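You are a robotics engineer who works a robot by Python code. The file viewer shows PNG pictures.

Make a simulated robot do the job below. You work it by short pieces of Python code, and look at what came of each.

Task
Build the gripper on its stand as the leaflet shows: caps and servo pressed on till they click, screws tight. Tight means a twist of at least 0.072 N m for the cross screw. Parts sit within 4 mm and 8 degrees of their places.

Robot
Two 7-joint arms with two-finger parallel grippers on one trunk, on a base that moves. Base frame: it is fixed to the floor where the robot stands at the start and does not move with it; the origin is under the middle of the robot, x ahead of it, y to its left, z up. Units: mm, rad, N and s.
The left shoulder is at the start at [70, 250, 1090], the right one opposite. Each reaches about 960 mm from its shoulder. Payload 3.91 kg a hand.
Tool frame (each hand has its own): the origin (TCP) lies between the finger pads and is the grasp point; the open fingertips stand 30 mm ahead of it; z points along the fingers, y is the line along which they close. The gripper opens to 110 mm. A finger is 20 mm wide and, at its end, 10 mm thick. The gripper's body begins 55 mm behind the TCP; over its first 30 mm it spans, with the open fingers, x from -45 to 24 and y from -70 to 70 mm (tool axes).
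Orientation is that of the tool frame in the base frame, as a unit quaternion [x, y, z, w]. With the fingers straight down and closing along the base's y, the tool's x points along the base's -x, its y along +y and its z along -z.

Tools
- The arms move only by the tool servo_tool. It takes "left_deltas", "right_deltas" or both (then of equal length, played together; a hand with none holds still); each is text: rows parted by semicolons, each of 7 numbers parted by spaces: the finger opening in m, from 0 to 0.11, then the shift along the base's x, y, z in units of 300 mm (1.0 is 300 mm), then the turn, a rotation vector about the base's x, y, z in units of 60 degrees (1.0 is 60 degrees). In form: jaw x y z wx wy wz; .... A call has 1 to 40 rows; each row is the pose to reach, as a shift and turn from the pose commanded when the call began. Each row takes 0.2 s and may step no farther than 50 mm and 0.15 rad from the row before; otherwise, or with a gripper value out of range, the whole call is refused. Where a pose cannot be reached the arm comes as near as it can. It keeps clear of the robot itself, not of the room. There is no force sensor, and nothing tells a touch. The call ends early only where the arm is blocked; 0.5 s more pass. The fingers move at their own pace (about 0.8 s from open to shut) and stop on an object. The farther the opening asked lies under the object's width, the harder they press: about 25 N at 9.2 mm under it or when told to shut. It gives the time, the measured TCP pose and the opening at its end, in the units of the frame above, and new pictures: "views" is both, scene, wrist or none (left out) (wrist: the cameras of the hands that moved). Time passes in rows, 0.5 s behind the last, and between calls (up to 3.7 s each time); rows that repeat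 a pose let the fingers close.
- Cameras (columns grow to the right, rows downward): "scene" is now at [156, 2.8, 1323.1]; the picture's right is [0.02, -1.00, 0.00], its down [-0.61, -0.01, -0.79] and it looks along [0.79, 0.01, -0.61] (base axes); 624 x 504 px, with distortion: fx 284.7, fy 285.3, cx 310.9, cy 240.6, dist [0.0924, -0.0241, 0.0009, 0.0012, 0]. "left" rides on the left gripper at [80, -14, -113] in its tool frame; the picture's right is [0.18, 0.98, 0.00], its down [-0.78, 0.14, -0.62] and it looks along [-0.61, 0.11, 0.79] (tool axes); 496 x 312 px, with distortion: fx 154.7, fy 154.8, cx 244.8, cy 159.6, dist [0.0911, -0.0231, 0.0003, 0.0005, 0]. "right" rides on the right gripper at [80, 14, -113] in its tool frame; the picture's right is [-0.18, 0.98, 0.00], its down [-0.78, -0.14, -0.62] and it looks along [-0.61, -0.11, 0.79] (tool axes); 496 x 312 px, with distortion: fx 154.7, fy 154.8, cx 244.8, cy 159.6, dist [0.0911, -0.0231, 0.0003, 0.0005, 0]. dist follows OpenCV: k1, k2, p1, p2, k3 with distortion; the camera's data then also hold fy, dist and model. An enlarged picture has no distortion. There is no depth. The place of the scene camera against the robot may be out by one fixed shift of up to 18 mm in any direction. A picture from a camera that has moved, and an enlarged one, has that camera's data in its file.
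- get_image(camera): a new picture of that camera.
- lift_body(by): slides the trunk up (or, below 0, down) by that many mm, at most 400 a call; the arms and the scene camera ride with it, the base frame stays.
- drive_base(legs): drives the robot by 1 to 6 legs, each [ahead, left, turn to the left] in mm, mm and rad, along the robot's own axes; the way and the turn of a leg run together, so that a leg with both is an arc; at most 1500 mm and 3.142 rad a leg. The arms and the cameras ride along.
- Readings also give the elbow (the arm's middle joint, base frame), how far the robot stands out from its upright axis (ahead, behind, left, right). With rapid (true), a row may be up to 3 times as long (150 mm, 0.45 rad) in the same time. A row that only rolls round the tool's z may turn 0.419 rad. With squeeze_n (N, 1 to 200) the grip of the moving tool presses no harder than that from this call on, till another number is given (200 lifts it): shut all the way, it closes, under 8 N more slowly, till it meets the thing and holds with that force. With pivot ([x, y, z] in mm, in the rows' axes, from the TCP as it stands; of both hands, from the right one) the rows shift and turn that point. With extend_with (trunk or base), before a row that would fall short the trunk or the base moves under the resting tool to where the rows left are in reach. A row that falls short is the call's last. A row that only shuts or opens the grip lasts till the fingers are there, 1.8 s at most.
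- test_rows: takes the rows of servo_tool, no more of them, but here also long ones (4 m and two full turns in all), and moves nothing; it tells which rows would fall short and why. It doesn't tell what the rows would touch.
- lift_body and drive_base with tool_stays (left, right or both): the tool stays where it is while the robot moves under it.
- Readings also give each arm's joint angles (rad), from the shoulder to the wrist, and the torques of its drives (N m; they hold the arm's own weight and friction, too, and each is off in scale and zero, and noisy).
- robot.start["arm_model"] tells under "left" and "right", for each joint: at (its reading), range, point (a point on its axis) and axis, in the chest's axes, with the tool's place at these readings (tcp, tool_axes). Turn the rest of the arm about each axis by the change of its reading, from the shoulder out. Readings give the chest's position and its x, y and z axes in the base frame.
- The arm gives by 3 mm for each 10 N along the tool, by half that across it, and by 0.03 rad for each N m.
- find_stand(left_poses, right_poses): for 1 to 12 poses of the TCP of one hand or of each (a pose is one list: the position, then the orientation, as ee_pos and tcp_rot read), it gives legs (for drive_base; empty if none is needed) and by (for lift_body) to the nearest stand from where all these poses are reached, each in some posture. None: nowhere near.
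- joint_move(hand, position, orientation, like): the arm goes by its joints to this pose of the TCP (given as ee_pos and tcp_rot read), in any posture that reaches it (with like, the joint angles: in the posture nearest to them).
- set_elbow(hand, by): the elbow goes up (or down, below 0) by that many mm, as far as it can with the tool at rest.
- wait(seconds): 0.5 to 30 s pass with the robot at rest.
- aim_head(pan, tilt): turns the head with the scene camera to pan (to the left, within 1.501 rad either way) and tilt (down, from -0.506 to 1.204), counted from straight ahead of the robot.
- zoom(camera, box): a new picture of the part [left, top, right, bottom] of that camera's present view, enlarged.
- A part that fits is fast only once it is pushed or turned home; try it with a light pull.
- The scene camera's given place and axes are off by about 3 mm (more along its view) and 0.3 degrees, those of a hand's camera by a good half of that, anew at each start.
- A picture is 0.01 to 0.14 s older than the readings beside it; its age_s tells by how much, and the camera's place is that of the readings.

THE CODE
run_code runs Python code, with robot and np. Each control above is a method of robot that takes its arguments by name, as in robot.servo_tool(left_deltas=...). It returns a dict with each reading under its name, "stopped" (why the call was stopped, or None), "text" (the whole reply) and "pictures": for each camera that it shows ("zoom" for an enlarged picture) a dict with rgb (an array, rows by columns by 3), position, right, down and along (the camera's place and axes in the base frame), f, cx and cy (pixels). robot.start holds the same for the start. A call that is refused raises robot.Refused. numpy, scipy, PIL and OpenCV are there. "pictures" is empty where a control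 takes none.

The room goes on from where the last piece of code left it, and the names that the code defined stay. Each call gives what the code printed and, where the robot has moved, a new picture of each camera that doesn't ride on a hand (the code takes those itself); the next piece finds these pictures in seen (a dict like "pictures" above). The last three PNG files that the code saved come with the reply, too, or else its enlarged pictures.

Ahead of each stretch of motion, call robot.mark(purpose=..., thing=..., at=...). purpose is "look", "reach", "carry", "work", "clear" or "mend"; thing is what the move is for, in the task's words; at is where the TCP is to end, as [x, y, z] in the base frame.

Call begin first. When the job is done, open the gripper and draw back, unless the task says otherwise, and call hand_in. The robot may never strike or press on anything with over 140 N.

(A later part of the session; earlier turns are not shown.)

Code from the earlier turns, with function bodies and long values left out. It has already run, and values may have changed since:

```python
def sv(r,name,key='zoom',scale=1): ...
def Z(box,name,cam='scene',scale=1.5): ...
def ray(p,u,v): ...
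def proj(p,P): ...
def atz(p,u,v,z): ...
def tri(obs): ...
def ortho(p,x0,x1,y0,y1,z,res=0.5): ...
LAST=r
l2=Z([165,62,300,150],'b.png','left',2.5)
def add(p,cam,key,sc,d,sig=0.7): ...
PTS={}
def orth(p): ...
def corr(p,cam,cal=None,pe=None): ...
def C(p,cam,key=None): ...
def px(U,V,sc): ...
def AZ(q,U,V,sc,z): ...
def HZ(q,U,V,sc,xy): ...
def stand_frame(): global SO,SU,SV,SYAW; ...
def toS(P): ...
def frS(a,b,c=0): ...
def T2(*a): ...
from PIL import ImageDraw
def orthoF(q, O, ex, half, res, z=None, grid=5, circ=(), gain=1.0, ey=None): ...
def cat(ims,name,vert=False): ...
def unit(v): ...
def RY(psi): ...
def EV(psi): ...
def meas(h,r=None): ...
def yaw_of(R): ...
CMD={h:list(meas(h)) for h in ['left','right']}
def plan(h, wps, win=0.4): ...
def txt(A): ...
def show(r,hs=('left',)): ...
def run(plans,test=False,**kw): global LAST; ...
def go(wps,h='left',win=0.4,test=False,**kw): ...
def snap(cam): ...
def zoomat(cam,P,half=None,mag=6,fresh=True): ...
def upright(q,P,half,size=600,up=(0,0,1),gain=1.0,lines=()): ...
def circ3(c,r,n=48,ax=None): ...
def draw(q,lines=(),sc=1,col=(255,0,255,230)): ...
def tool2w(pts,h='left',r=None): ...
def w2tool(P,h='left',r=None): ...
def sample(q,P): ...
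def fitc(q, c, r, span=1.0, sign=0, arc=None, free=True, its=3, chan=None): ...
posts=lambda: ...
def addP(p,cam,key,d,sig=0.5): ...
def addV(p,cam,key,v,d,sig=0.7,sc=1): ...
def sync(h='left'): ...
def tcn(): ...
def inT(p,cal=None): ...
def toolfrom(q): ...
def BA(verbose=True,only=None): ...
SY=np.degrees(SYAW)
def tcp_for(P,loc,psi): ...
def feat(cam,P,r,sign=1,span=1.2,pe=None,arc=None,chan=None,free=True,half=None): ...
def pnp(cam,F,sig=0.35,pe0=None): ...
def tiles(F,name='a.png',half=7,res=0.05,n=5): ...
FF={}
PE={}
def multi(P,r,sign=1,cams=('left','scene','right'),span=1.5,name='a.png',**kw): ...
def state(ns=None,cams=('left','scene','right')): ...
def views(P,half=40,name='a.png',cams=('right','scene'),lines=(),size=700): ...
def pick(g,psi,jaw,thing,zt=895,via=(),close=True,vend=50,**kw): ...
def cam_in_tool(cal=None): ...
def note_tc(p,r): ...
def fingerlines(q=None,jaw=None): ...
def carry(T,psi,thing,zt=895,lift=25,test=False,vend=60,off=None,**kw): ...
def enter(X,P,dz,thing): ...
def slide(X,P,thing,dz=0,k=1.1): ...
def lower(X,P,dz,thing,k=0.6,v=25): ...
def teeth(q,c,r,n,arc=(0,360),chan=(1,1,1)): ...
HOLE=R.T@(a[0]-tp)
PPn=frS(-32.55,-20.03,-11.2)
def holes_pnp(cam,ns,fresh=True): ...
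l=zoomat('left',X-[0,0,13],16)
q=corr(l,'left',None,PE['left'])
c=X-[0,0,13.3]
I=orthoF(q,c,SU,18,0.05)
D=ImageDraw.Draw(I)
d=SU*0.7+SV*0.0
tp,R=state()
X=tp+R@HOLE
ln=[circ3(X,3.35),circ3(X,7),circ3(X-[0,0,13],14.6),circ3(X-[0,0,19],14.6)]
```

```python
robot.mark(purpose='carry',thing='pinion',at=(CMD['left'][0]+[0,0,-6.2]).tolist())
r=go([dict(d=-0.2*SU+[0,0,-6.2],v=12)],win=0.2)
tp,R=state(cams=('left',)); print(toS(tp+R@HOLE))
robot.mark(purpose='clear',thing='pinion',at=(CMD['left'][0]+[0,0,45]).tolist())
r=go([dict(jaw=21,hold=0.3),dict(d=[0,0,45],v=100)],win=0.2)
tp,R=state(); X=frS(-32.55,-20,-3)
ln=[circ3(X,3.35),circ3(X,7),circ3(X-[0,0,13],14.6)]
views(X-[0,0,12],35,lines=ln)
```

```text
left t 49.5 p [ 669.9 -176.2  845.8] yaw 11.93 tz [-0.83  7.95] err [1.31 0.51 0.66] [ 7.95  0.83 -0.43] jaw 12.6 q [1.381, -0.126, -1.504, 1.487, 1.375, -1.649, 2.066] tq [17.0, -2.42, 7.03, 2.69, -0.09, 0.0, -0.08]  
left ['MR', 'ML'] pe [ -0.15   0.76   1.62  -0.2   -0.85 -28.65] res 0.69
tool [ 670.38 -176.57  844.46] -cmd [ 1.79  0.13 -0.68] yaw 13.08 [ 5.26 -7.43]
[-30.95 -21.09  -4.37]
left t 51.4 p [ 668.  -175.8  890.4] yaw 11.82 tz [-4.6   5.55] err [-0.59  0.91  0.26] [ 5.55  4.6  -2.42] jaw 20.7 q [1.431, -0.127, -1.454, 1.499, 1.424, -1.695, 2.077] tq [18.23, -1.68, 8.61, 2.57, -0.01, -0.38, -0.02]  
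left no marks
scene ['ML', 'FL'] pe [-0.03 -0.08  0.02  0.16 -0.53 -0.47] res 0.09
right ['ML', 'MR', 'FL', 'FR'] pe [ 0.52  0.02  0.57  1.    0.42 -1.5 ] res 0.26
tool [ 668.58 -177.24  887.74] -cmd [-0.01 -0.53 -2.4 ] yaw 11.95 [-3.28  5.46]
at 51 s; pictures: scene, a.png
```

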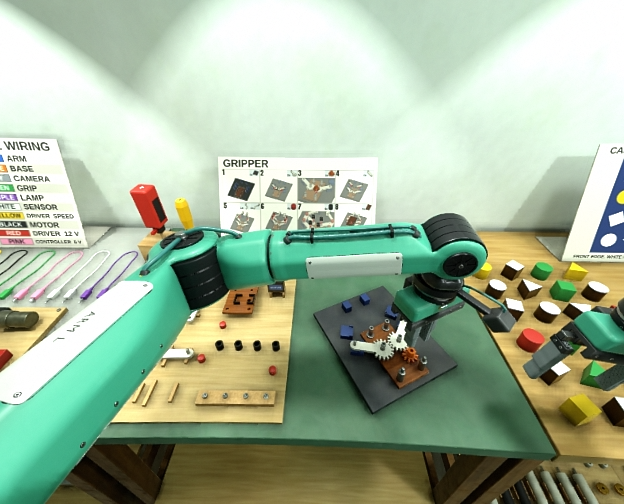

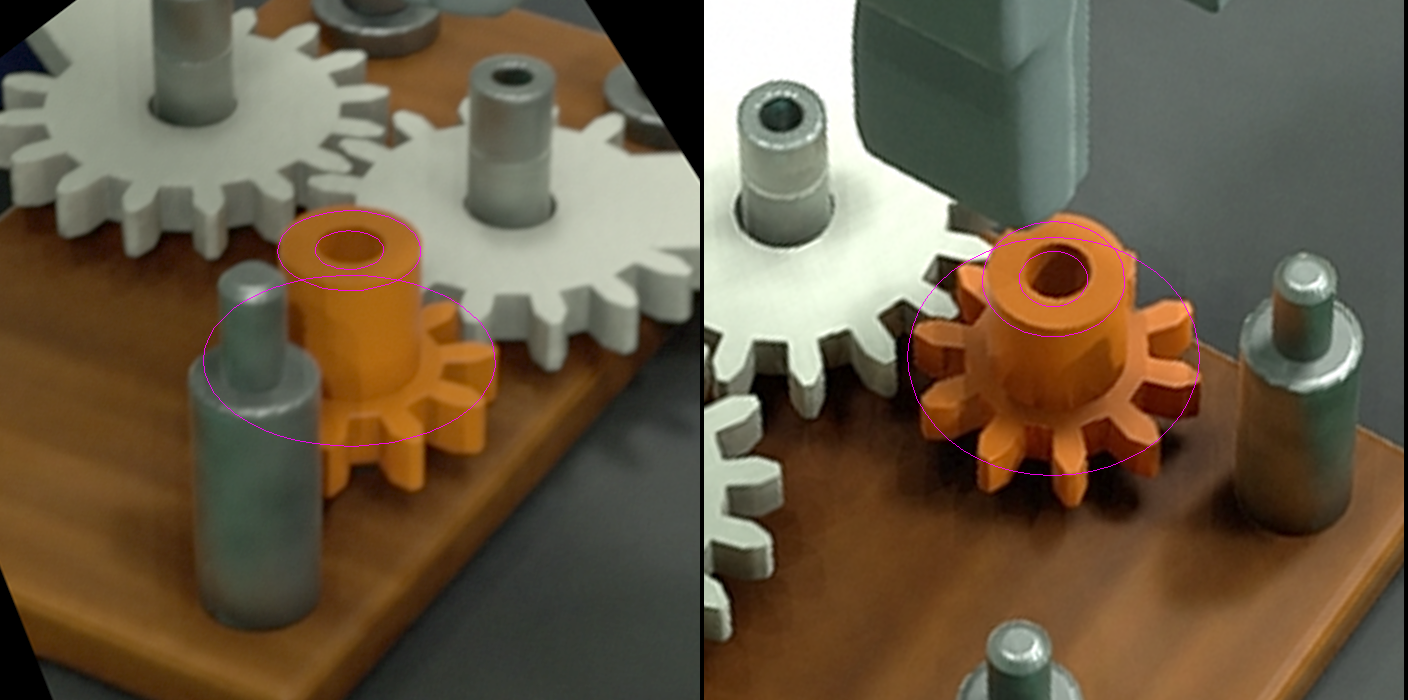

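```python
PINX,_=multi(frS(-32.5,-20,-2.5),3.35,cams=('scene','right'),name=None)
_pnp=pnp
def pnp(cam,F,sig=0.35,pe0=None):
    pe,res=_pnp(cam,F,sig)
    while len(F)>1 and (np.abs(pe/[.9,.9,.9,2.5,2.5,2.5]).max()>3.5 or np.abs(res).max()>1.5):
        c=[np.abs(_pnp(cam,F[:i]+F[i+1:],sig)[0]/[.9,.9,.9,2.5,2.5,2.5]).sum() for i in range(len(F))]; i=int(np.argmin(c)); print('drop',F[i].get('n')); F.pop(i); pe,res=_pnp(cam,F,sig)
    return pe,res
def ang(v): return np.degrees(np.arctan2(v[1],v[0]))
OFFB=np.array([0.3,0.0,0.0])
def pick_bar(hn,pn,thing,al=28):
    global HOLE
    h=PTS[hn]; ps=ang(PTS[pn]-h); g=h+al*EV(ps); g[2]=h[2]+25.2
    pick(g,ps,32,thing)
    l=zoomat('left',[h,PTS[pn]],15); q=corr(l,'left'); a=fitc(q,h,5,sign=1,span=2.5); HOLE=atz(inT(l),*proj(q,a[0])[0],25.2); print(a,HOLE,toolfrom(q)[0]-CMD['left'][0])
    draw(q,fingerlines(q)+[circ3(a[0],5)],2).save('c.png'); return a
a=pick_bar('lBh','lBp','first link')
if abs(a[1]-5)<0.2 and 16<LAST['left_gripper_width']<18.5:
    psi=SY-55; T=tcp_for(PTS['FR']+[0,0,6+3],HOLE,psi); r=carry(T,psi,'first link')
    VIS=dict(left=['ML','MR','FL'],scene=['ML','MR','FL'],right=['ML','MR','FL'])
    tp,R=state(); X,G=multi(tp+R@HOLE,5.02,span=1.5,name='b.png'); print(R.T@(X-tp),toS(PTS['FR']))
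```

```text
multi [-32.7  -20.33  -2.05] [0.07, 0.07] [('scene', array([-32.46, -20.66]), np.float64(3.35), 0.023), ('right', array([-32.23, -19.99]), np.float64(3.29), 0.038)]
left t 58.0 p [792.6 271.5 822.9] yaw -105.11 tz [0.37 2.8 ] err [-0.49 -0.8  -1.34] [ 2.8  -0.37  0.38] jaw 17.3 q [1.314, 1.059, -1.489, 2.129, 1.384, -1.517, -0.504] tq [13.59, 1.19, 7.43, 3.05, -0.3, -0.28, -0.06]  
(array([800.26, 297.72, 799.04]), np.float64(5.04), 0.021) [27.31 -0.13 25.2 ] [ 0.07 -1.02 -0.17]
left t 62.4 p [ 759.9 -179.2  860.6] yaw -43.18 tz [1.47 3.72] err [-0.3   0.78 -0.26] [ 3.72 -1.47 -2.37] jaw 17.3 q [1.417, -0.101, -1.478, 1.279, 1.391, -1.63, 0.874] tq [19.45, -1.34, 7.91, 2.87, 0.04, -0.26, -0.04]  
left ['MR', 'FL'] pe [-0.28  0.54 -0.44 -0.3  -1.5   2.27] res 0.11
scene ['ML', 'MR', 'FL'] pe [-0.09 -0.13 -0.03  0.24 -0.29  0.37] res 0.14
right ['ML', 'MR', 'FL'] pe [ 0.3   0.14  0.04  1.22 -0.27 -1.37] res 0.34
tool [ 760.45 -179.26  861.14] -cmd [0.25 0.71 0.28] yaw -43.38 [2.44 4.98]
 multi [ 39.75 -19.69   9.61] [0.05, 0.07, 0.03] [('left', array([ 39.97, -19.8 ]), np.float64(5.03), 0.026), ('scene', array([ 40.  , -20.05]), np.float64(5.02), 0.042), ('right', array([ 40.85, -19.21]), np.float64(4.97), 0.113)]
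[27.49 -0.22 24.62] [ 40.07 -19.97  -0.  ]
at 62 s; pictures: scene, c.png, b.png
```

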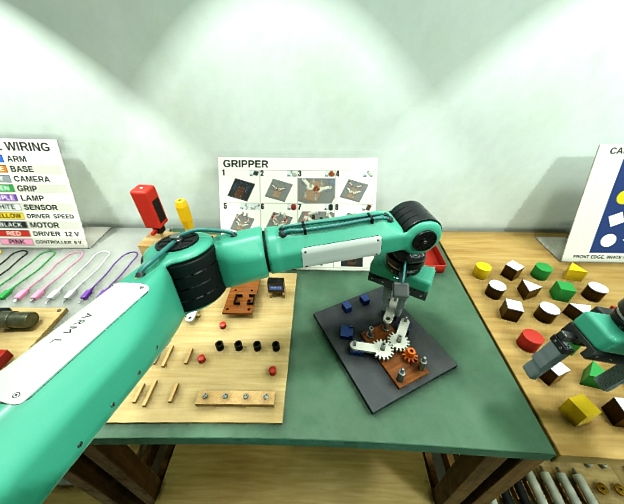

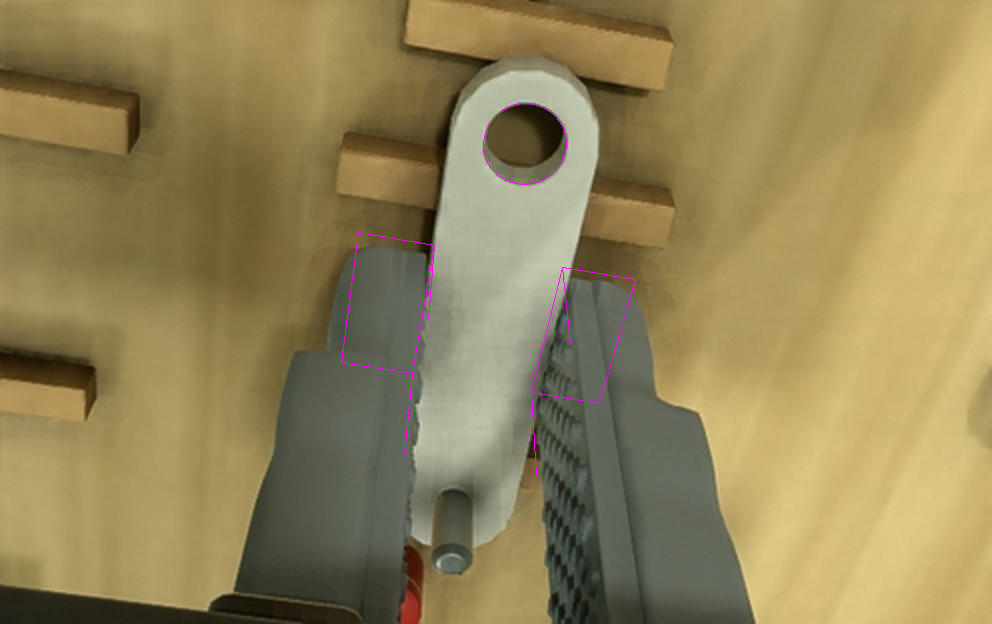

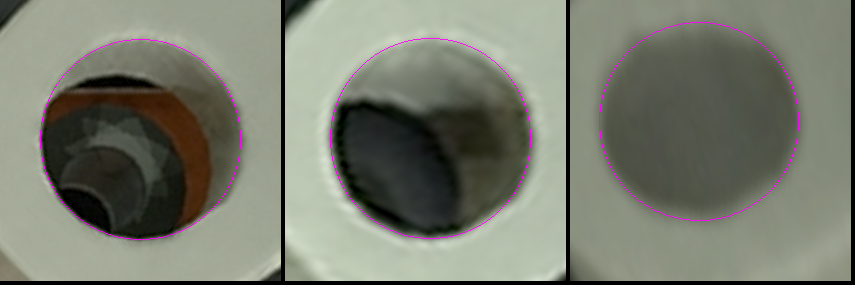

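```python
def thread(X,P,thing,top_goal=4.4,entered=5.3,rad=5.02,cams=('left','scene','right')):
    global HOLE
    r=enter(X,P,top_goal-toS(X)[2],thing)
    for i in range(3):
        tp,R=state(); X,G=multi(tp+R@HOLE,rad,span=1.0,cams=cams,name='b.png'); print(R.T@(X-tp))
        if toS(X)[2]<entered: return X,True
        if i==2 or np.linalg.norm((P-X)[:2])>2.5: break
        slide(X,P,thing+' onto its post',k=1.0)
    return X,False
HOLE=R.T@(X-tp)
X,ok=thread(X,PTS['FR'],'first link'); print(ok)
```

```text
left t 63.3 p [ 763.1 -178.4  857.2] yaw -43.18 tz [1.47 3.72] err [2.54 1.78 1.55] [ 3.72 -1.47 -2.37] jaw 17.3 q [1.412, -0.103, -1.482, 1.272, 1.388, -1.627, 0.869] tq [17.87, -2.12, 7.45, 2.28, -0.02, -0.17, -0.1]  
left ['FL'] pe [ 0.08 -0.01 -0.03  0.03  0.08  0.04] res 0.0
scene ['ML', 'MR', 'FL'] pe [-0.06 -0.14 -0.04  0.24 -0.24  0.3 ] res 0.15
right ['ML', 'MR', 'FL'] pe [ 0.17  0.24  0.06  0.98 -0.11 -2.04] res 0.4
tool [ 762.18 -179.32  856.41] -cmd [1.62 0.86 0.77] yaw -43.24 [0.44 5.62]
 multi [ 41.12 -20.02   5.82] [0.17, 0.1, 0.12] [('left', array([ 41.38, -20.06]), np.float64(5.01), 0.032), ('scene', array([ 41.54, -20.63]), np.float64(5.02), 0.046), ('right', array([ 42.81, -19.37]), np.float64(4.95), 0.116)]
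[27.69 -0.34 23.73]
left t 64.3 p [ 761.1 -179.8  855.1] yaw -43.18 tz [1.47 3.72] err [ 1.57  0.55 -0.55] [ 3.72 -1.47 -2.37] jaw 17.3 q [1.433, -0.103, -1.501, 1.276, 1.414, -1.613, 0.876] tq [19.38, -1.55, 8.07, 2.57, -0.22, -0.13, -0.08]  
left ['FL'] pe [ 0.35 -0.26 -0.23  0.38  0.4   0.11] res 0.01
scene ['ML', 'MR', 'FL'] pe [-0.06 -0.16  0.02  0.26 -0.12  0.47] res 0.22
right ['ML', 'MR', 'FL'] pe [ 0.65  0.02  0.08  1.06 -0.55 -1.31] res 0.27
tool [ 760.88 -179.65  854.53] -cmd [ 1.36  0.7  -1.11] yaw -43.17 [1.07 6.34]
 multi [ 39.92 -20.42   3.48] [0.38, 0.39, 0.15] [('left', array([ 40.03, -20.12]), np.float64(5.01), 0.025), ('scene', array([ 40.3 , -21.13]), np.float64(5.03), 0.045), ('right', array([ 40.36, -20.25]), np.float64(6.09), 0.1)]
[27.33 -0.42 24.2 ]
True
at 64 s; pictures: scene, b.png
```

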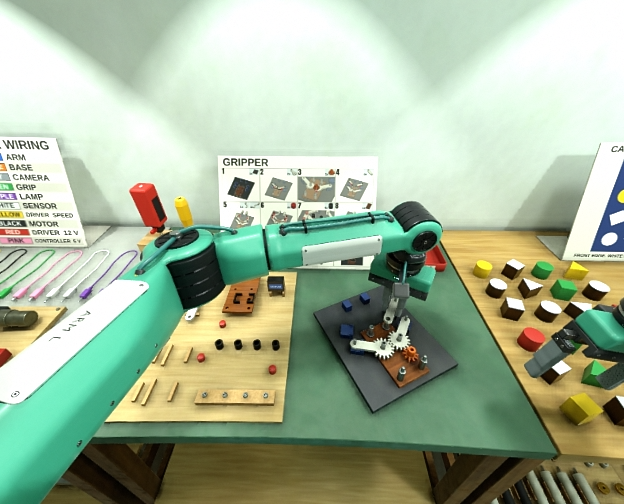

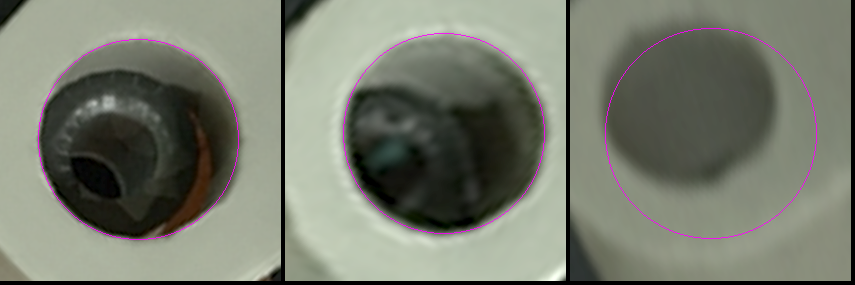

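```python
def multi2(P,r,cams=('left','scene','right'),name='b.png',span=1.5):
    X,G=multi(P,r,cams=cams,span=span,name=None)
    good=[c for c in G if abs(G[c]['r']-r)<0.15]
    if len(good)>=2: X=tri([(G[c]['q'],*G[c]['uv']) for c in good])[0]
    # refit on the same pictures
    for c,a in G.items():
        a['c'],a['r'],a['e']=fitc(a['q'],X,r,span=0.9,sign=1); a['uv']=proj(a['q'],a['c'])[0]; a['P']=X.copy()
    good=[c for c in G if abs(G[c]['r']-r)<0.15]
    if len(good)>=2: X,e=tri([(G[c]['q'],*G[c]['uv']) for c in good]); print(' refit',toS(X),e,good)
    else: print(' refit FAILED',[(c,a['r']) for c,a in G.items()])
    if name: tiles(list(G.values()),name)
    return X,G
X,G=multi2(X+[0,0,1.2],5.02); views(X,25)
```

```text
multi [ 39.56 -20.02   4.54] [0.25, 0.18, 0.11] [('left', array([ 39.55, -19.73]), np.float64(4.94), 0.023), ('scene', array([ 39.41, -20.11]), np.float64(5.0), 0.052), ('right', array([ 39.38, -20.23]), np.float64(4.91), 0.117)]
 refit [ 39.56 -20.02   4.53] [0.25, 0.18, 0.1] ['left', 'scene', 'right']
at 64 s; pictures: b.png, a.png
```

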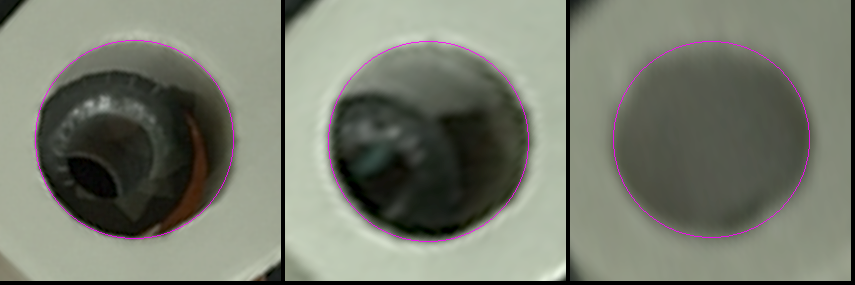

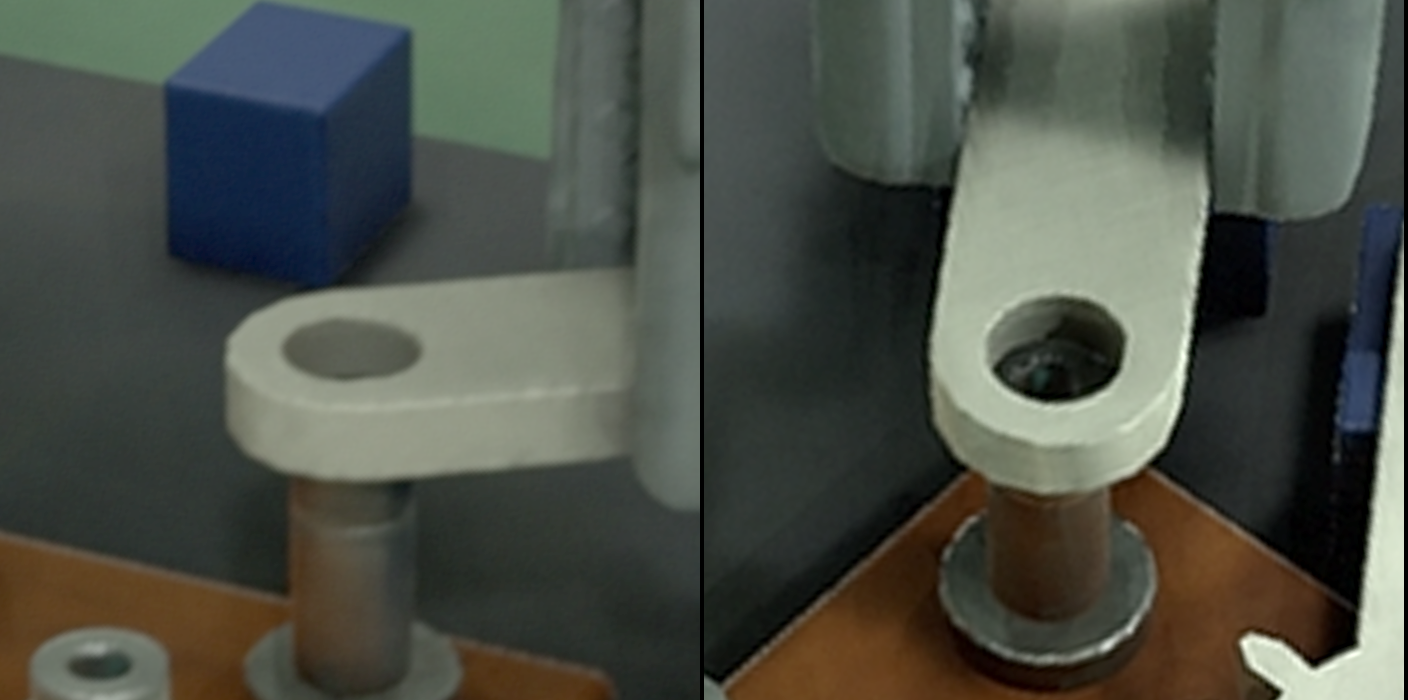

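```python
r=lower(X,PTS['FR'],-17.8,'first link')
def release(thing,jaw,up=45,extra=()):
    robot.mark(purpose='clear',thing=thing,at=(CMD['left'][0]+[0,0,up]).tolist())
    return go([dict(jaw=jaw,hold=0.3),dict(d=[0,0,up],v=100)],win=0.2)
err=meas('left')[0]-CMD['left'][0]
if err[2]<3.5:
    release('first link',23)
VIS=dict(left=['ML','MR','FL','FR'],scene=['ML','MR','FL'],right=['ML','MR','FL'])
tp,R=state(); views(frS(45,-40,-15),50)
```

```text
left t 65.7 p [ 761.2 -180.8  837.3] yaw -43.18 tz [1.47 3.72] err [ 1.38 -0.54 -0.55] [ 3.72 -1.47 -2.37] jaw 17.3 q [1.408, -0.103, -1.515, 1.267, 1.395, -1.593, 0.869] tq [19.0, -1.89, 7.67, 2.51, -0.31, 0.04, -0.09]  
left t 67.1 p [ 762.5 -179.9  882.4] yaw -43.18 tz [0.35 6.31] err [ 2.68  0.36 -0.45] [ 6.31 -0.34 -2.37] jaw 23.1 q [1.461, -0.103, -1.463, 1.281, 1.429, -1.655, 0.878] tq [19.18, -1.74, 8.42, 2.16, -0.14, -0.4, -0.02]  
left ['MR', 'FL', 'FR'] pe [ 0.46  0.94  0.04 -1.16 -0.4   2.18] res 0.09
scene ['ML', 'MR', 'FL'] pe [-0.07 -0.17 -0.04  0.37 -0.26  0.39] res 0.17
right ['ML', 'MR', 'FL'] pe [ 0.21  0.12  0.2   1.09  0.18 -1.27] res 0.36
tool [ 761.07 -179.26  883.2 ] -cmd [1.25 1.   0.35] yaw -43.33 [1.14 5.51]
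at 67 s; pictures: scene, a.png
```

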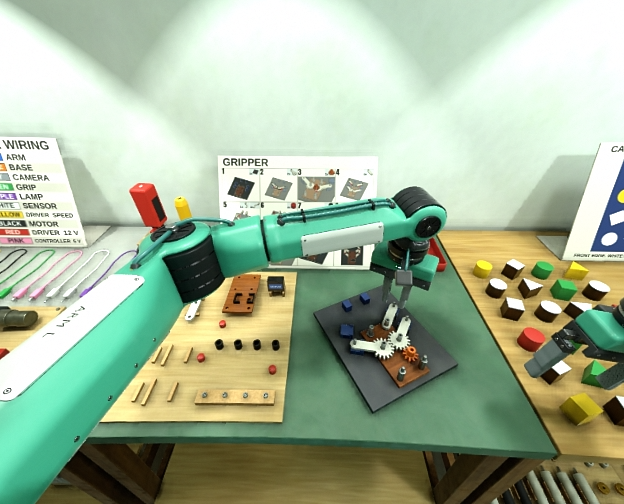

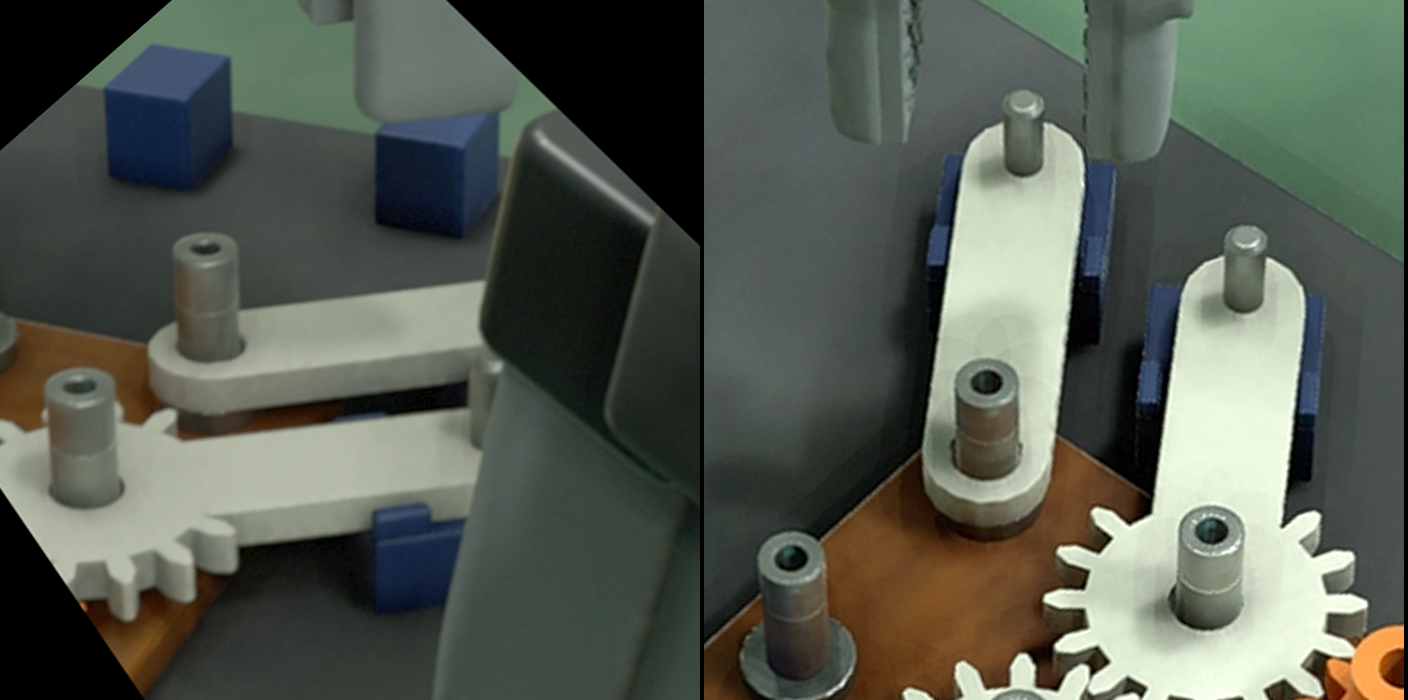

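```python
def pick_bar(hn,pn,thing,al=28,jaw=26):
    global HOLE
    h=PTS[hn]; ps=ang(PTS[pn]-h); g=h+al*EV(ps); g[2]=h[2]+25.2
    pick(g,ps,jaw,thing)
    l=zoomat('left',[h,PTS[pn]],15); q=corr(l,'left'); a=fitc(q,h,5,sign=1,span=2.5); HOLE=atz(inT(l),*proj(q,a[0])[0],25.0); print(a,HOLE,toolfrom(q)[0]-CMD['left'][0])
    draw(q,fingerlines(q)+[circ3(a[0],5)],2).save('c.png'); return a
a=pick_bar('lAh','lAp','second link',al=29)
psi=SY+55; OFFS=np.array([0.3,0.2,0.3]); T=tcp_for(PTS['FL']+[0,0,6+3],HOLE,psi); carry(T,psi,'second link',test=True)
```

```text
left t 73.1 p [823.4 382.6 823.7] yaw -105.11 tz [-2.8   0.37] err [ 0.27  0.56 -0.53] [0.37 2.8  0.09] jaw 17.1 q [1.285, 1.297, -1.454, 2.054, 1.429, -1.464, -0.813] tq [10.63, 2.67, 7.43, 2.85, -0.25, -0.2, -0.04]  
(array([830.9 , 411.1 , 799.03]), np.float64(4.98), 0.021) [27.58 -0.39 25.  ] [ 1.05  1.84 -1.58]
29 rows every row is in reach
at 73 s; pictures: scene, c.png
```

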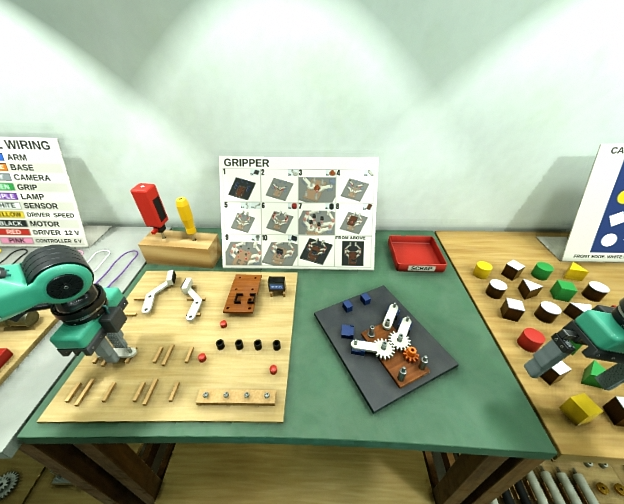

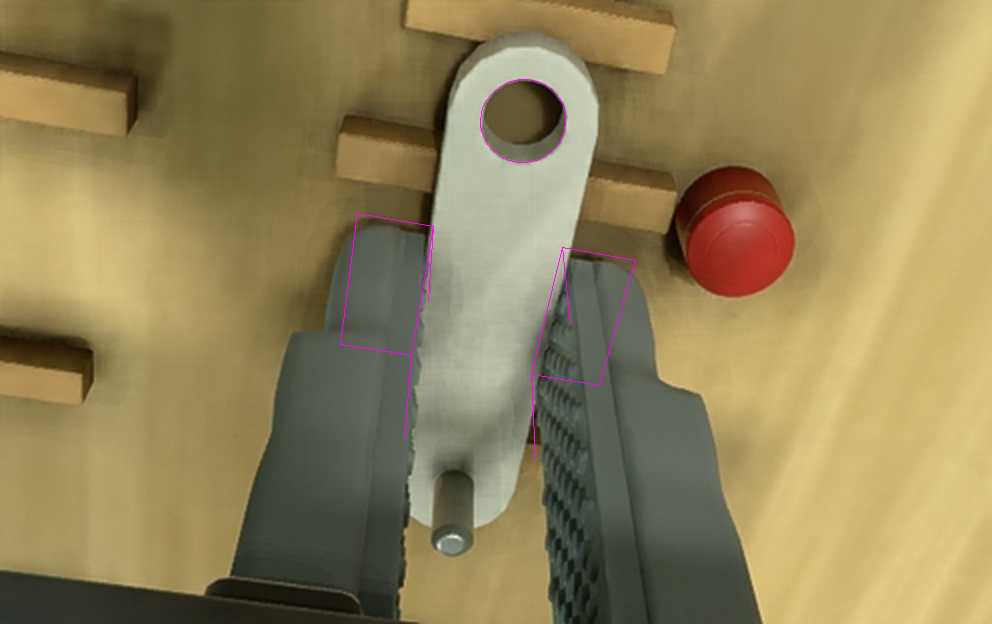

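```python
lcapA=zoomat('left',PTS['capA'],12); lfing=zoomat('left',[PTS['fLn'],PTS['fLf'],PTS['fRn'],PTS['fRf']],30)
r=carry(T,psi,'second link')
VIS=dict(left=['ML','MR','FR'],scene=['MR','FR'],right=['ML','MR','FR'])
tp,R=state(); X,G=multi2(tp+R@HOLE,5.02,cams=('left','right')); print(R.T@(X-tp),toS(PTS['FL']))
views(X,35)
```

```text
left t 79.9 p [742.7 -94.1 859. ] yaw 66.74 tz [-8.31  1.71] err [ 0.23  2.09 -1.66] [ 1.69  8.32 -3.74] jaw 17.1 q [1.391, 0.113, -1.466, 1.609, 1.398, -1.658, 2.906] tq [18.55, -0.82, 8.75, 2.68, -0.16, -0.18, -0.11]  
left ['ML', 'MR', 'FR'] pe [-0.34  0.24 -0.21 -0.46 -0.89  1.39] res 0.12
scene ['MR', 'FR'] pe [-0.06 -0.06  0.04  0.19 -0.48 -0.16] res 0.03
right ['MR', 'FR'] pe [ 0.26 -0.12  0.12  0.94  0.18 -0.8 ] res 0.18
tool [742.98 -95.46 860.67] -cmd [0.51 0.73 0.01] yaw 66.68 [-8.27  2.44]
 multi [39.91 20.7   8.96] [0.04, 0.04] [('left', array([39.92, 20.82]), np.float64(5.0), 0.022), ('right', array([40.31, 20.89]), np.float64(4.84), 0.088)]
 refit FAILED [('left', np.float64(5.0)), ('right', np.float64(4.82))]
[27.61 -0.34 24.77] [39.94 20.04 -0.  ]
at 80 s; pictures: scene, b.png, a.png
```

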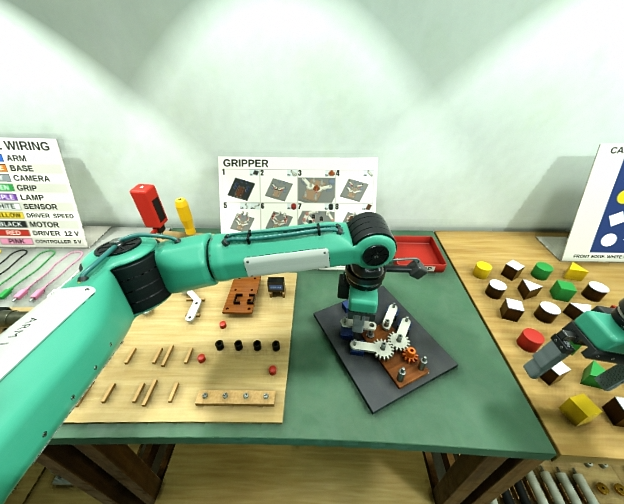

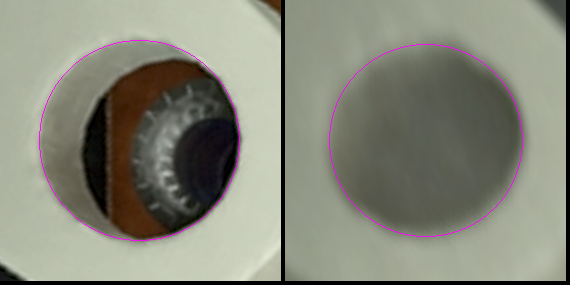

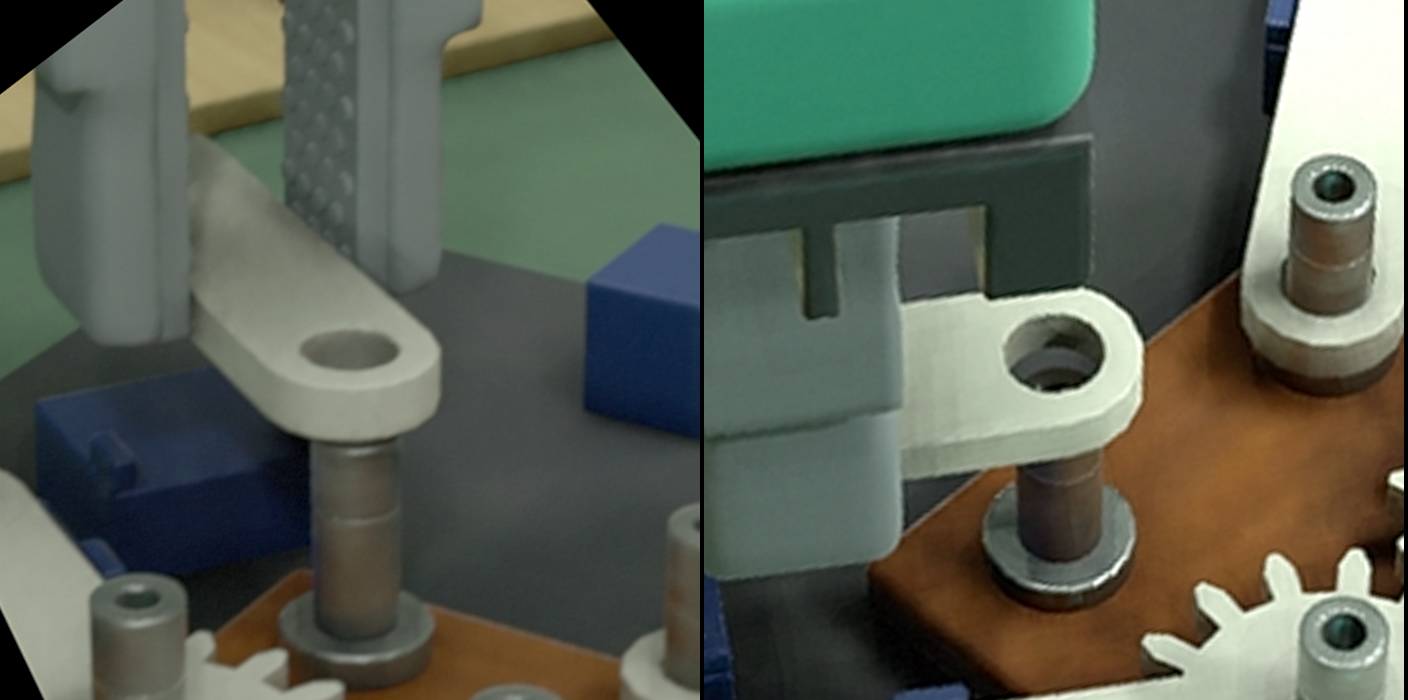

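```python
def multi2(P,r,cams=('left','scene','right'),name='b.png',span=1.5):
    G={c:feat(c,P,r,1,span=span,pe=PE[c]) for c in cams}; X=np.array(P)
    ok=lambda:[c for c in G if abs(G[c]['r']-r)<(0.25 if c=='right' else 0.15)]
    for it in range(2):
        good=ok()
        if len(good)>=2: X=tri([(G[c]['q'],*G[c]['uv']) for c in good])[0]
        for c,a in G.items():
            a['c'],a['r'],a['e']=fitc(a['q'],X,r,span=0.9 if len(good)>=2 else 2.2,sign=1); a['uv']=proj(a['q'],a['c'])[0]; a['P']=X.copy()
    good=ok()
    if len(good)>=2: X,e=tri([(G[c]['q'],*G[c]['uv']) for c in good]); print(' hole',toS(X),e,good)
    else: print(' FAILED',[(c,a['r'],toS(a['c'])) for c,a in G.items()]); X=None
    if name: tiles(list(G.values()),name)
    return X,G
def thread(X,P,thing,top_goal=4.3,entered=5.3,rad=5.02,cams=('left','scene','right')):
    r=enter(X,P,top_goal-toS(X)[2],thing)
    for i in range(3):
        tp,R=state(); X,G=multi2(tp+R@HOLE,rad,cams=cams)
        if X is None: return X,False
        if toS(X)[2]<entered: return X,True
        if i==2 or np.linalg.norm((P-X)[:2])>2.5: break
        slide(X,P,thing+' onto its post',k=1.0)
    return X,False
HOLE=R.T@(X-tp)
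X,ok=thread(X,PTS['FL'],'second link'); print(ok)
```

```text
left t 81.0 p [742.3 -97.  855. ] yaw 66.74 tz [-8.31  1.71] err [-0.34 -0.17 -0.99] [ 1.69  8.32 -3.74] jaw 17.1 q [1.386, 0.11, -1.47, 1.604, 1.393, -1.653, 2.904] tq [18.66, -1.37, 8.2, 2.43, -0.22, -0.25, -0.05]  
left ['ML', 'MR', 'FR'] pe [ 0.33  0.37 -0.05 -0.4  -0.03  1.02] res 0.11
scene ['MR', 'FR'] pe [-0.05 -0.06  0.04  0.2  -0.41 -0.21] res 0.03
right ['MR', 'FR'] pe [ 0.31  0.04  0.35  0.79  0.5  -1.39] res 0.34
tool [742.9  -96.61 857.04] -cmd [0.26 0.23 1.05] yaw 66.70 [-7.01 -0.22]
 hole [39.55 19.58  5.24] [0.06, 0.16, 0.13] ['left', 'scene', 'right']
True
at 81 s; pictures: scene, b.png
```

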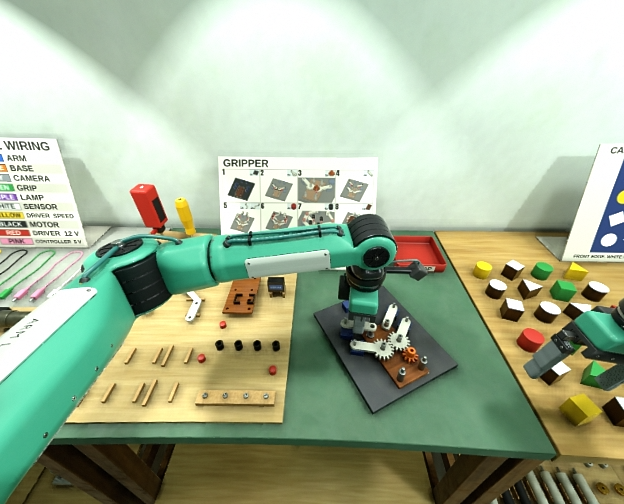

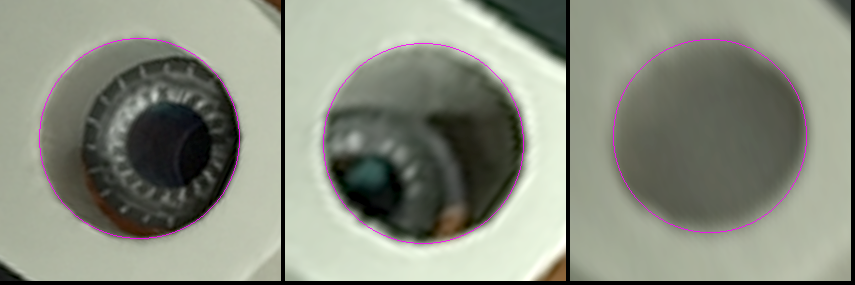

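```python
d=(PTS['FL']-X)*0.8; d[2]=-0.5
robot.mark(purpose='carry',thing='second link',at=(CMD['left'][0]+[0,0,-18]).tolist())
r=go([dict(d=d,v=5),dict(d=[0,0,-2.5],v=12),dict(d=[0,0,-15],v=25)],win=0.2)
VIS=dict(left=['ML','MR','FL','FR'],scene=['MR','FR'],right=['ML','MR','FR'])
tp,R=state(); print(toS(tp+R@HOLE))
if toS(tp+R@HOLE)[2]<-11: release('second link',23)
tp,R=state(); views(frS(45,40,-15),50)
```

```text
left t 82.5 p [742.8 -94.9 837.8] yaw 66.74 tz [-8.31  1.71] err [-0.07  1.51 -0.19] [ 1.69  8.32 -3.74] jaw 17.1 q [1.361, 0.11, -1.487, 1.595, 1.368, -1.634, 2.896] tq [17.75, -1.31, 7.95, 3.12, -0.49, -0.02, -0.09]  
left ['MR', 'FL', 'FR'] pe [ 0.82  0.5  -0.82 -0.77  0.13  1.36] res 0.16
scene ['MR', 'FR'] pe [-0.05 -0.05  0.02  0.2  -0.36 -0.1 ] res 0.03
right ['ML', 'MR', 'FR'] pe [ 0.11 -0.06 -0.04  2.05 -0.11  0.26] res 0.21
tool [743.39 -96.71 839.04] -cmd [ 0.52 -0.3   1.05] yaw 66.66 [-7.84  1.25]
[ 40.05  19.37 -12.64]
left t 83.9 p [743.6 -97.3 881.4] yaw 66.74 tz [-7.74  4.48] err [ 0.73 -0.89 -1.59] [ 4.47  7.75 -3.74] jaw 23.4 q [1.412, 0.105, -1.433, 1.606, 1.421, -1.696, 2.906] tq [18.92, -0.97, 8.74, 2.52, -0.02, -0.3, -0.06]  
left ['ML', 'MR', 'FL', 'FR'] pe [ 0.31  0.89 -0.19 -1.27 -0.84  2.19] res 0.15
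scene ['MR', 'FR'] pe [-0.06 -0.06  0.03  0.19 -0.48 -0.2 ] res 0.04
right ['ML', 'MR', 'FR'] pe [ 0.02 -0.02  0.15  1.8   0.59  0.18] res 0.27
tool [743.57 -97.39 882.81] -cmd [ 0.7  -0.98 -0.18] yaw 66.64 [-8.83  4.44]
at 84 s; pictures: scene, a.png
```

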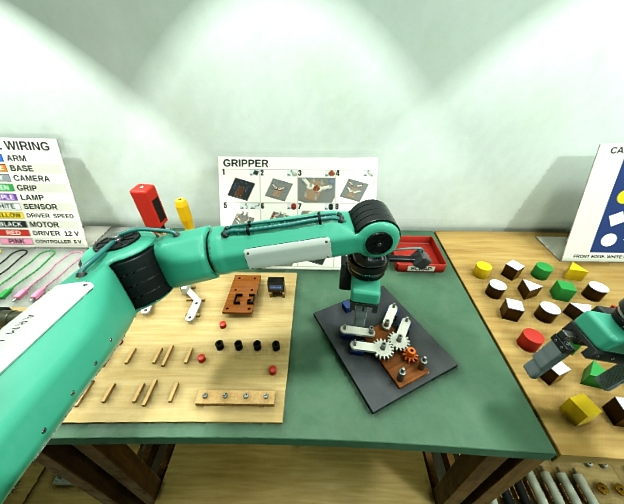

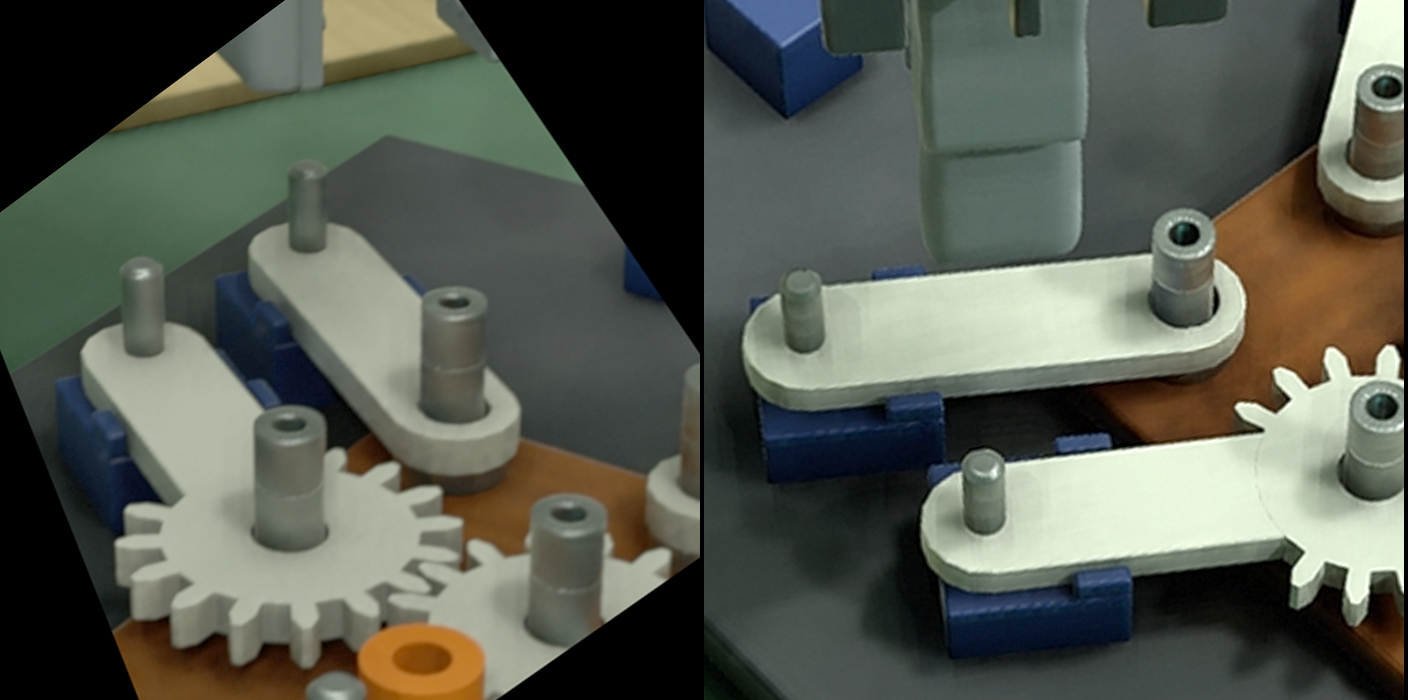

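```python
def pinfit(cam,P,z=None,r=3.0):
    P=np.array(P,float); p=zoomat(cam,P,8,fresh=False); q=corr(p,cam,None,PE[cam]); a0=ang(q['position']-P)
    c,rr,e=fitc(q,P,r,span=1.5,sign=1,arc=(a0-95,a0+95),free=False)
    return dict(p=p,q=q,P=P,c=c,r=rr,e=e,uv=proj(q,c)[0])
s55,c55=np.sin(np.radians(55)),np.cos(np.radians(55))
PIN={k:frS(u+55*c55,s*(20+55*s55),-16) for k,u,s in [('Ln',0,1),('Lf',40,1),('Rn',0,-1),('Rf',40,-1)]}
F=[]
for k in PIN:
    a=pinfit('scene',PIN[k]); F.append(a); print(k,toS(a['c']),a['e'])
for k in ['Ln','Lf']:
    a=pinfit('right',PIN[k]); F.append(a); print(k,toS(a['c']),a['e'])
tiles(F,'a.png',n=4)
ql2=C(l2,'left','l0'); ims=[]
for n,f_ in [('fLn','fLf'),('fRn','fRf')]:
    e=unit(np.r_[(PTS[f_]-PTS[n])[:2],0]); print(PTS[n],PTS[f_],ang(e)); ims.append(orthoF(ql2,PTS[n]+50*e,e,(70,55),0.16))
cat(ims,'b.png')
```

```text
Ln [ 30.43  65.84 -16.  ] 0.022
Lf [ 71.03  64.75 -16.  ] 0.054
Rn [ 31.03 -65.79 -16.  ] 0.026
Rf [ 72.24 -65.14 -16.  ] 0.044
Ln [ 30.97  66.24 -16.  ] 0.084
Lf [ 72.07  65.4  -16.  ] 0.103
[922.91 350.9  799.38] [962.9  350.69 799.91] -0.29417707237930824
[875.94 252.86 799.04] [914.51 242.26 799.44] -15.377542207267902
at 84 s; pictures: a.png, b.png
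```

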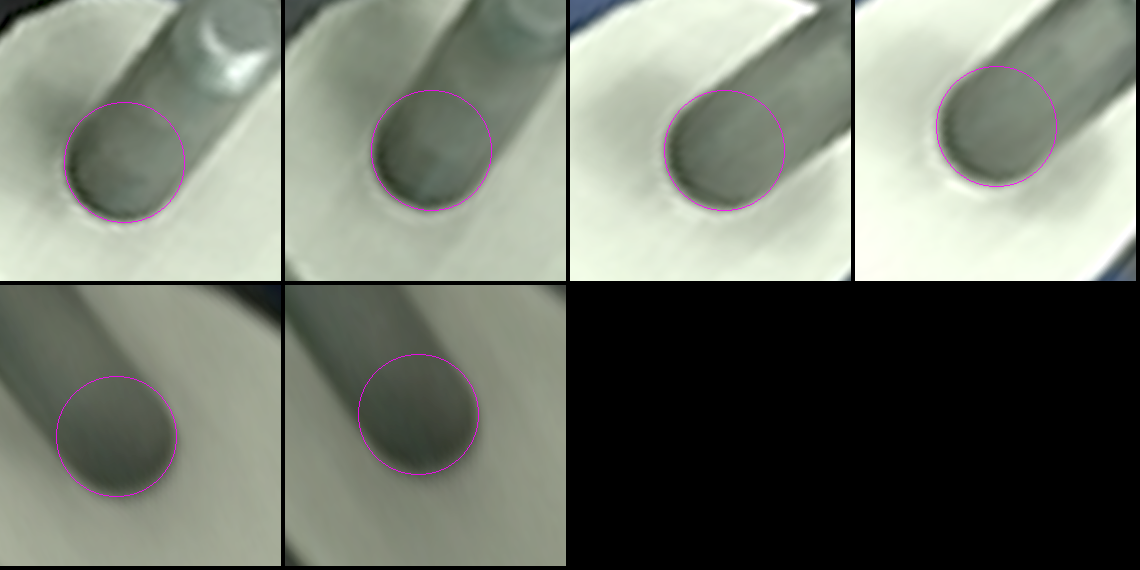

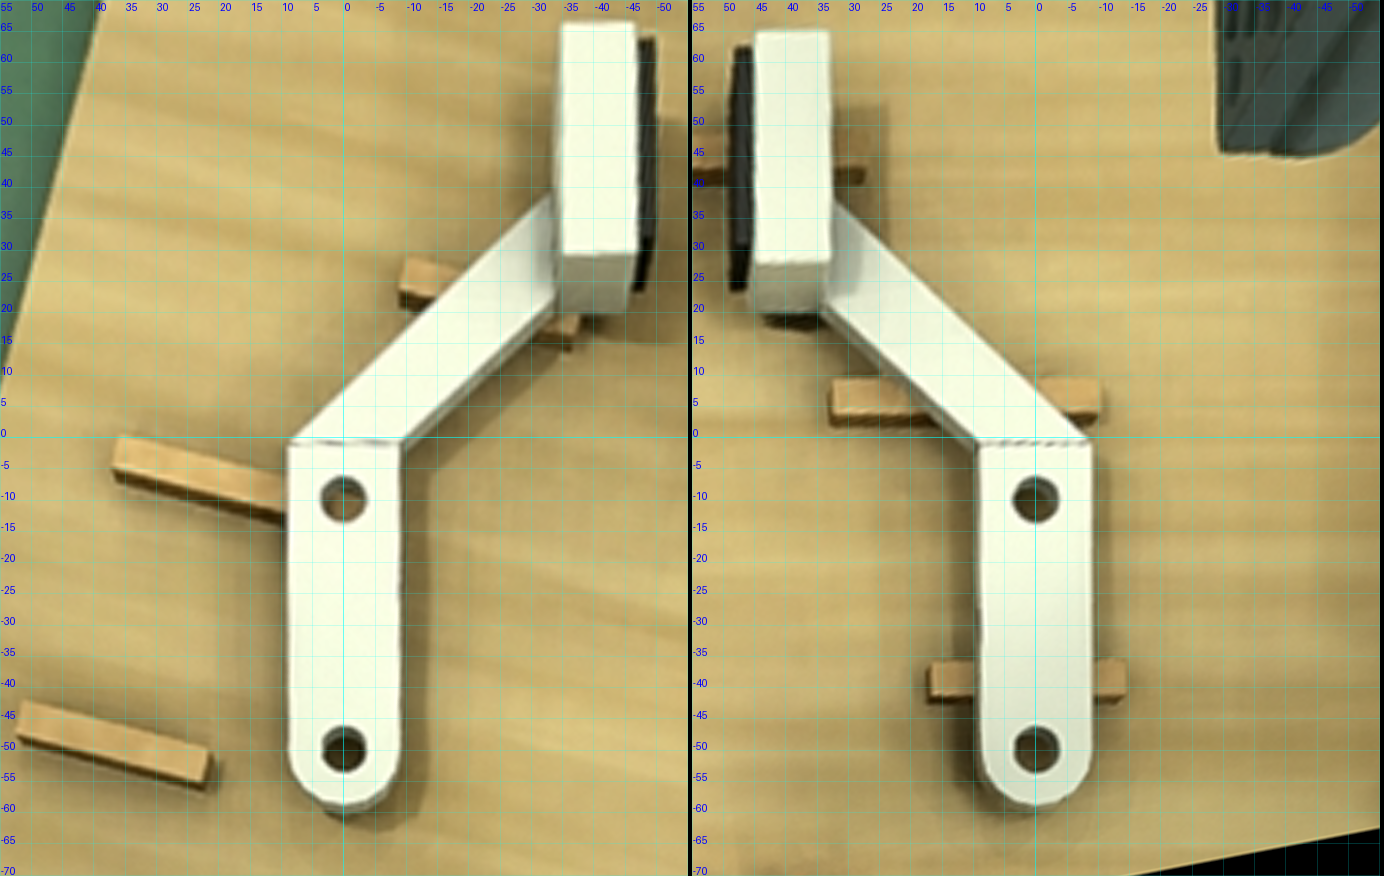

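```python
PIN.update(Ln=frS(30.5,65.95,-16),Lf=frS(71.2,64.85,-16),Rn=frS(31.03,-65.79,-16),Rf=frS(72.24,-65.14,-16))
OFFB=np.array([0.3,0.3,-0.4])
def pick_finger(n,f_,thing):
    global H2
    h=PTS[n]; ps=ang(PTS[f_]-h); g=h+23.5*EV(ps); g[2]=799.15+25.0
    pick(g,ps,28,thing)
    l=zoomat('left',[h,PTS[f_]],10); q=corr(l,'left'); H2=[];ln=[]
    for P in (h,PTS[f_]):
        a=fitc(q,P,3.7,sign=1,span=2.2); H2.append(atz(inT(l),*proj(q,a[0])[0],24.8)); print(a,H2[-1]); ln.append(circ3(a[0],a[1]))
    draw(q,fingerlines(q)+ln,2).save('c.png'); print(np.linalg.norm(H2[0]-H2[1]))
pick_finger('fRn','fRf','right finger')
```

```text
left t 89.1 p [896.7 246.7 824.5] yaw -15.29 tz [0.53 3.96] err [-1.6   0.37 -0.05] [ 3.96 -0.54  1.57] jaw 17.6 q [1.328, 0.897, -1.445, 1.784, 1.407, -1.541, 0.873] tq [16.58, 1.67, 8.66, 2.86, -0.22, -0.26, -0.05]  
(array([874.98, 252.44, 799.04]), np.float64(2.7), 0.15) [23.87 -0.38 24.8 ]
(array([914.52, 242.01, 799.44]), np.float64(3.78), 0.04) [-17.35   0.02  24.8 ]
41.218247433943
at 89 s; pictures: scene, c.png
```

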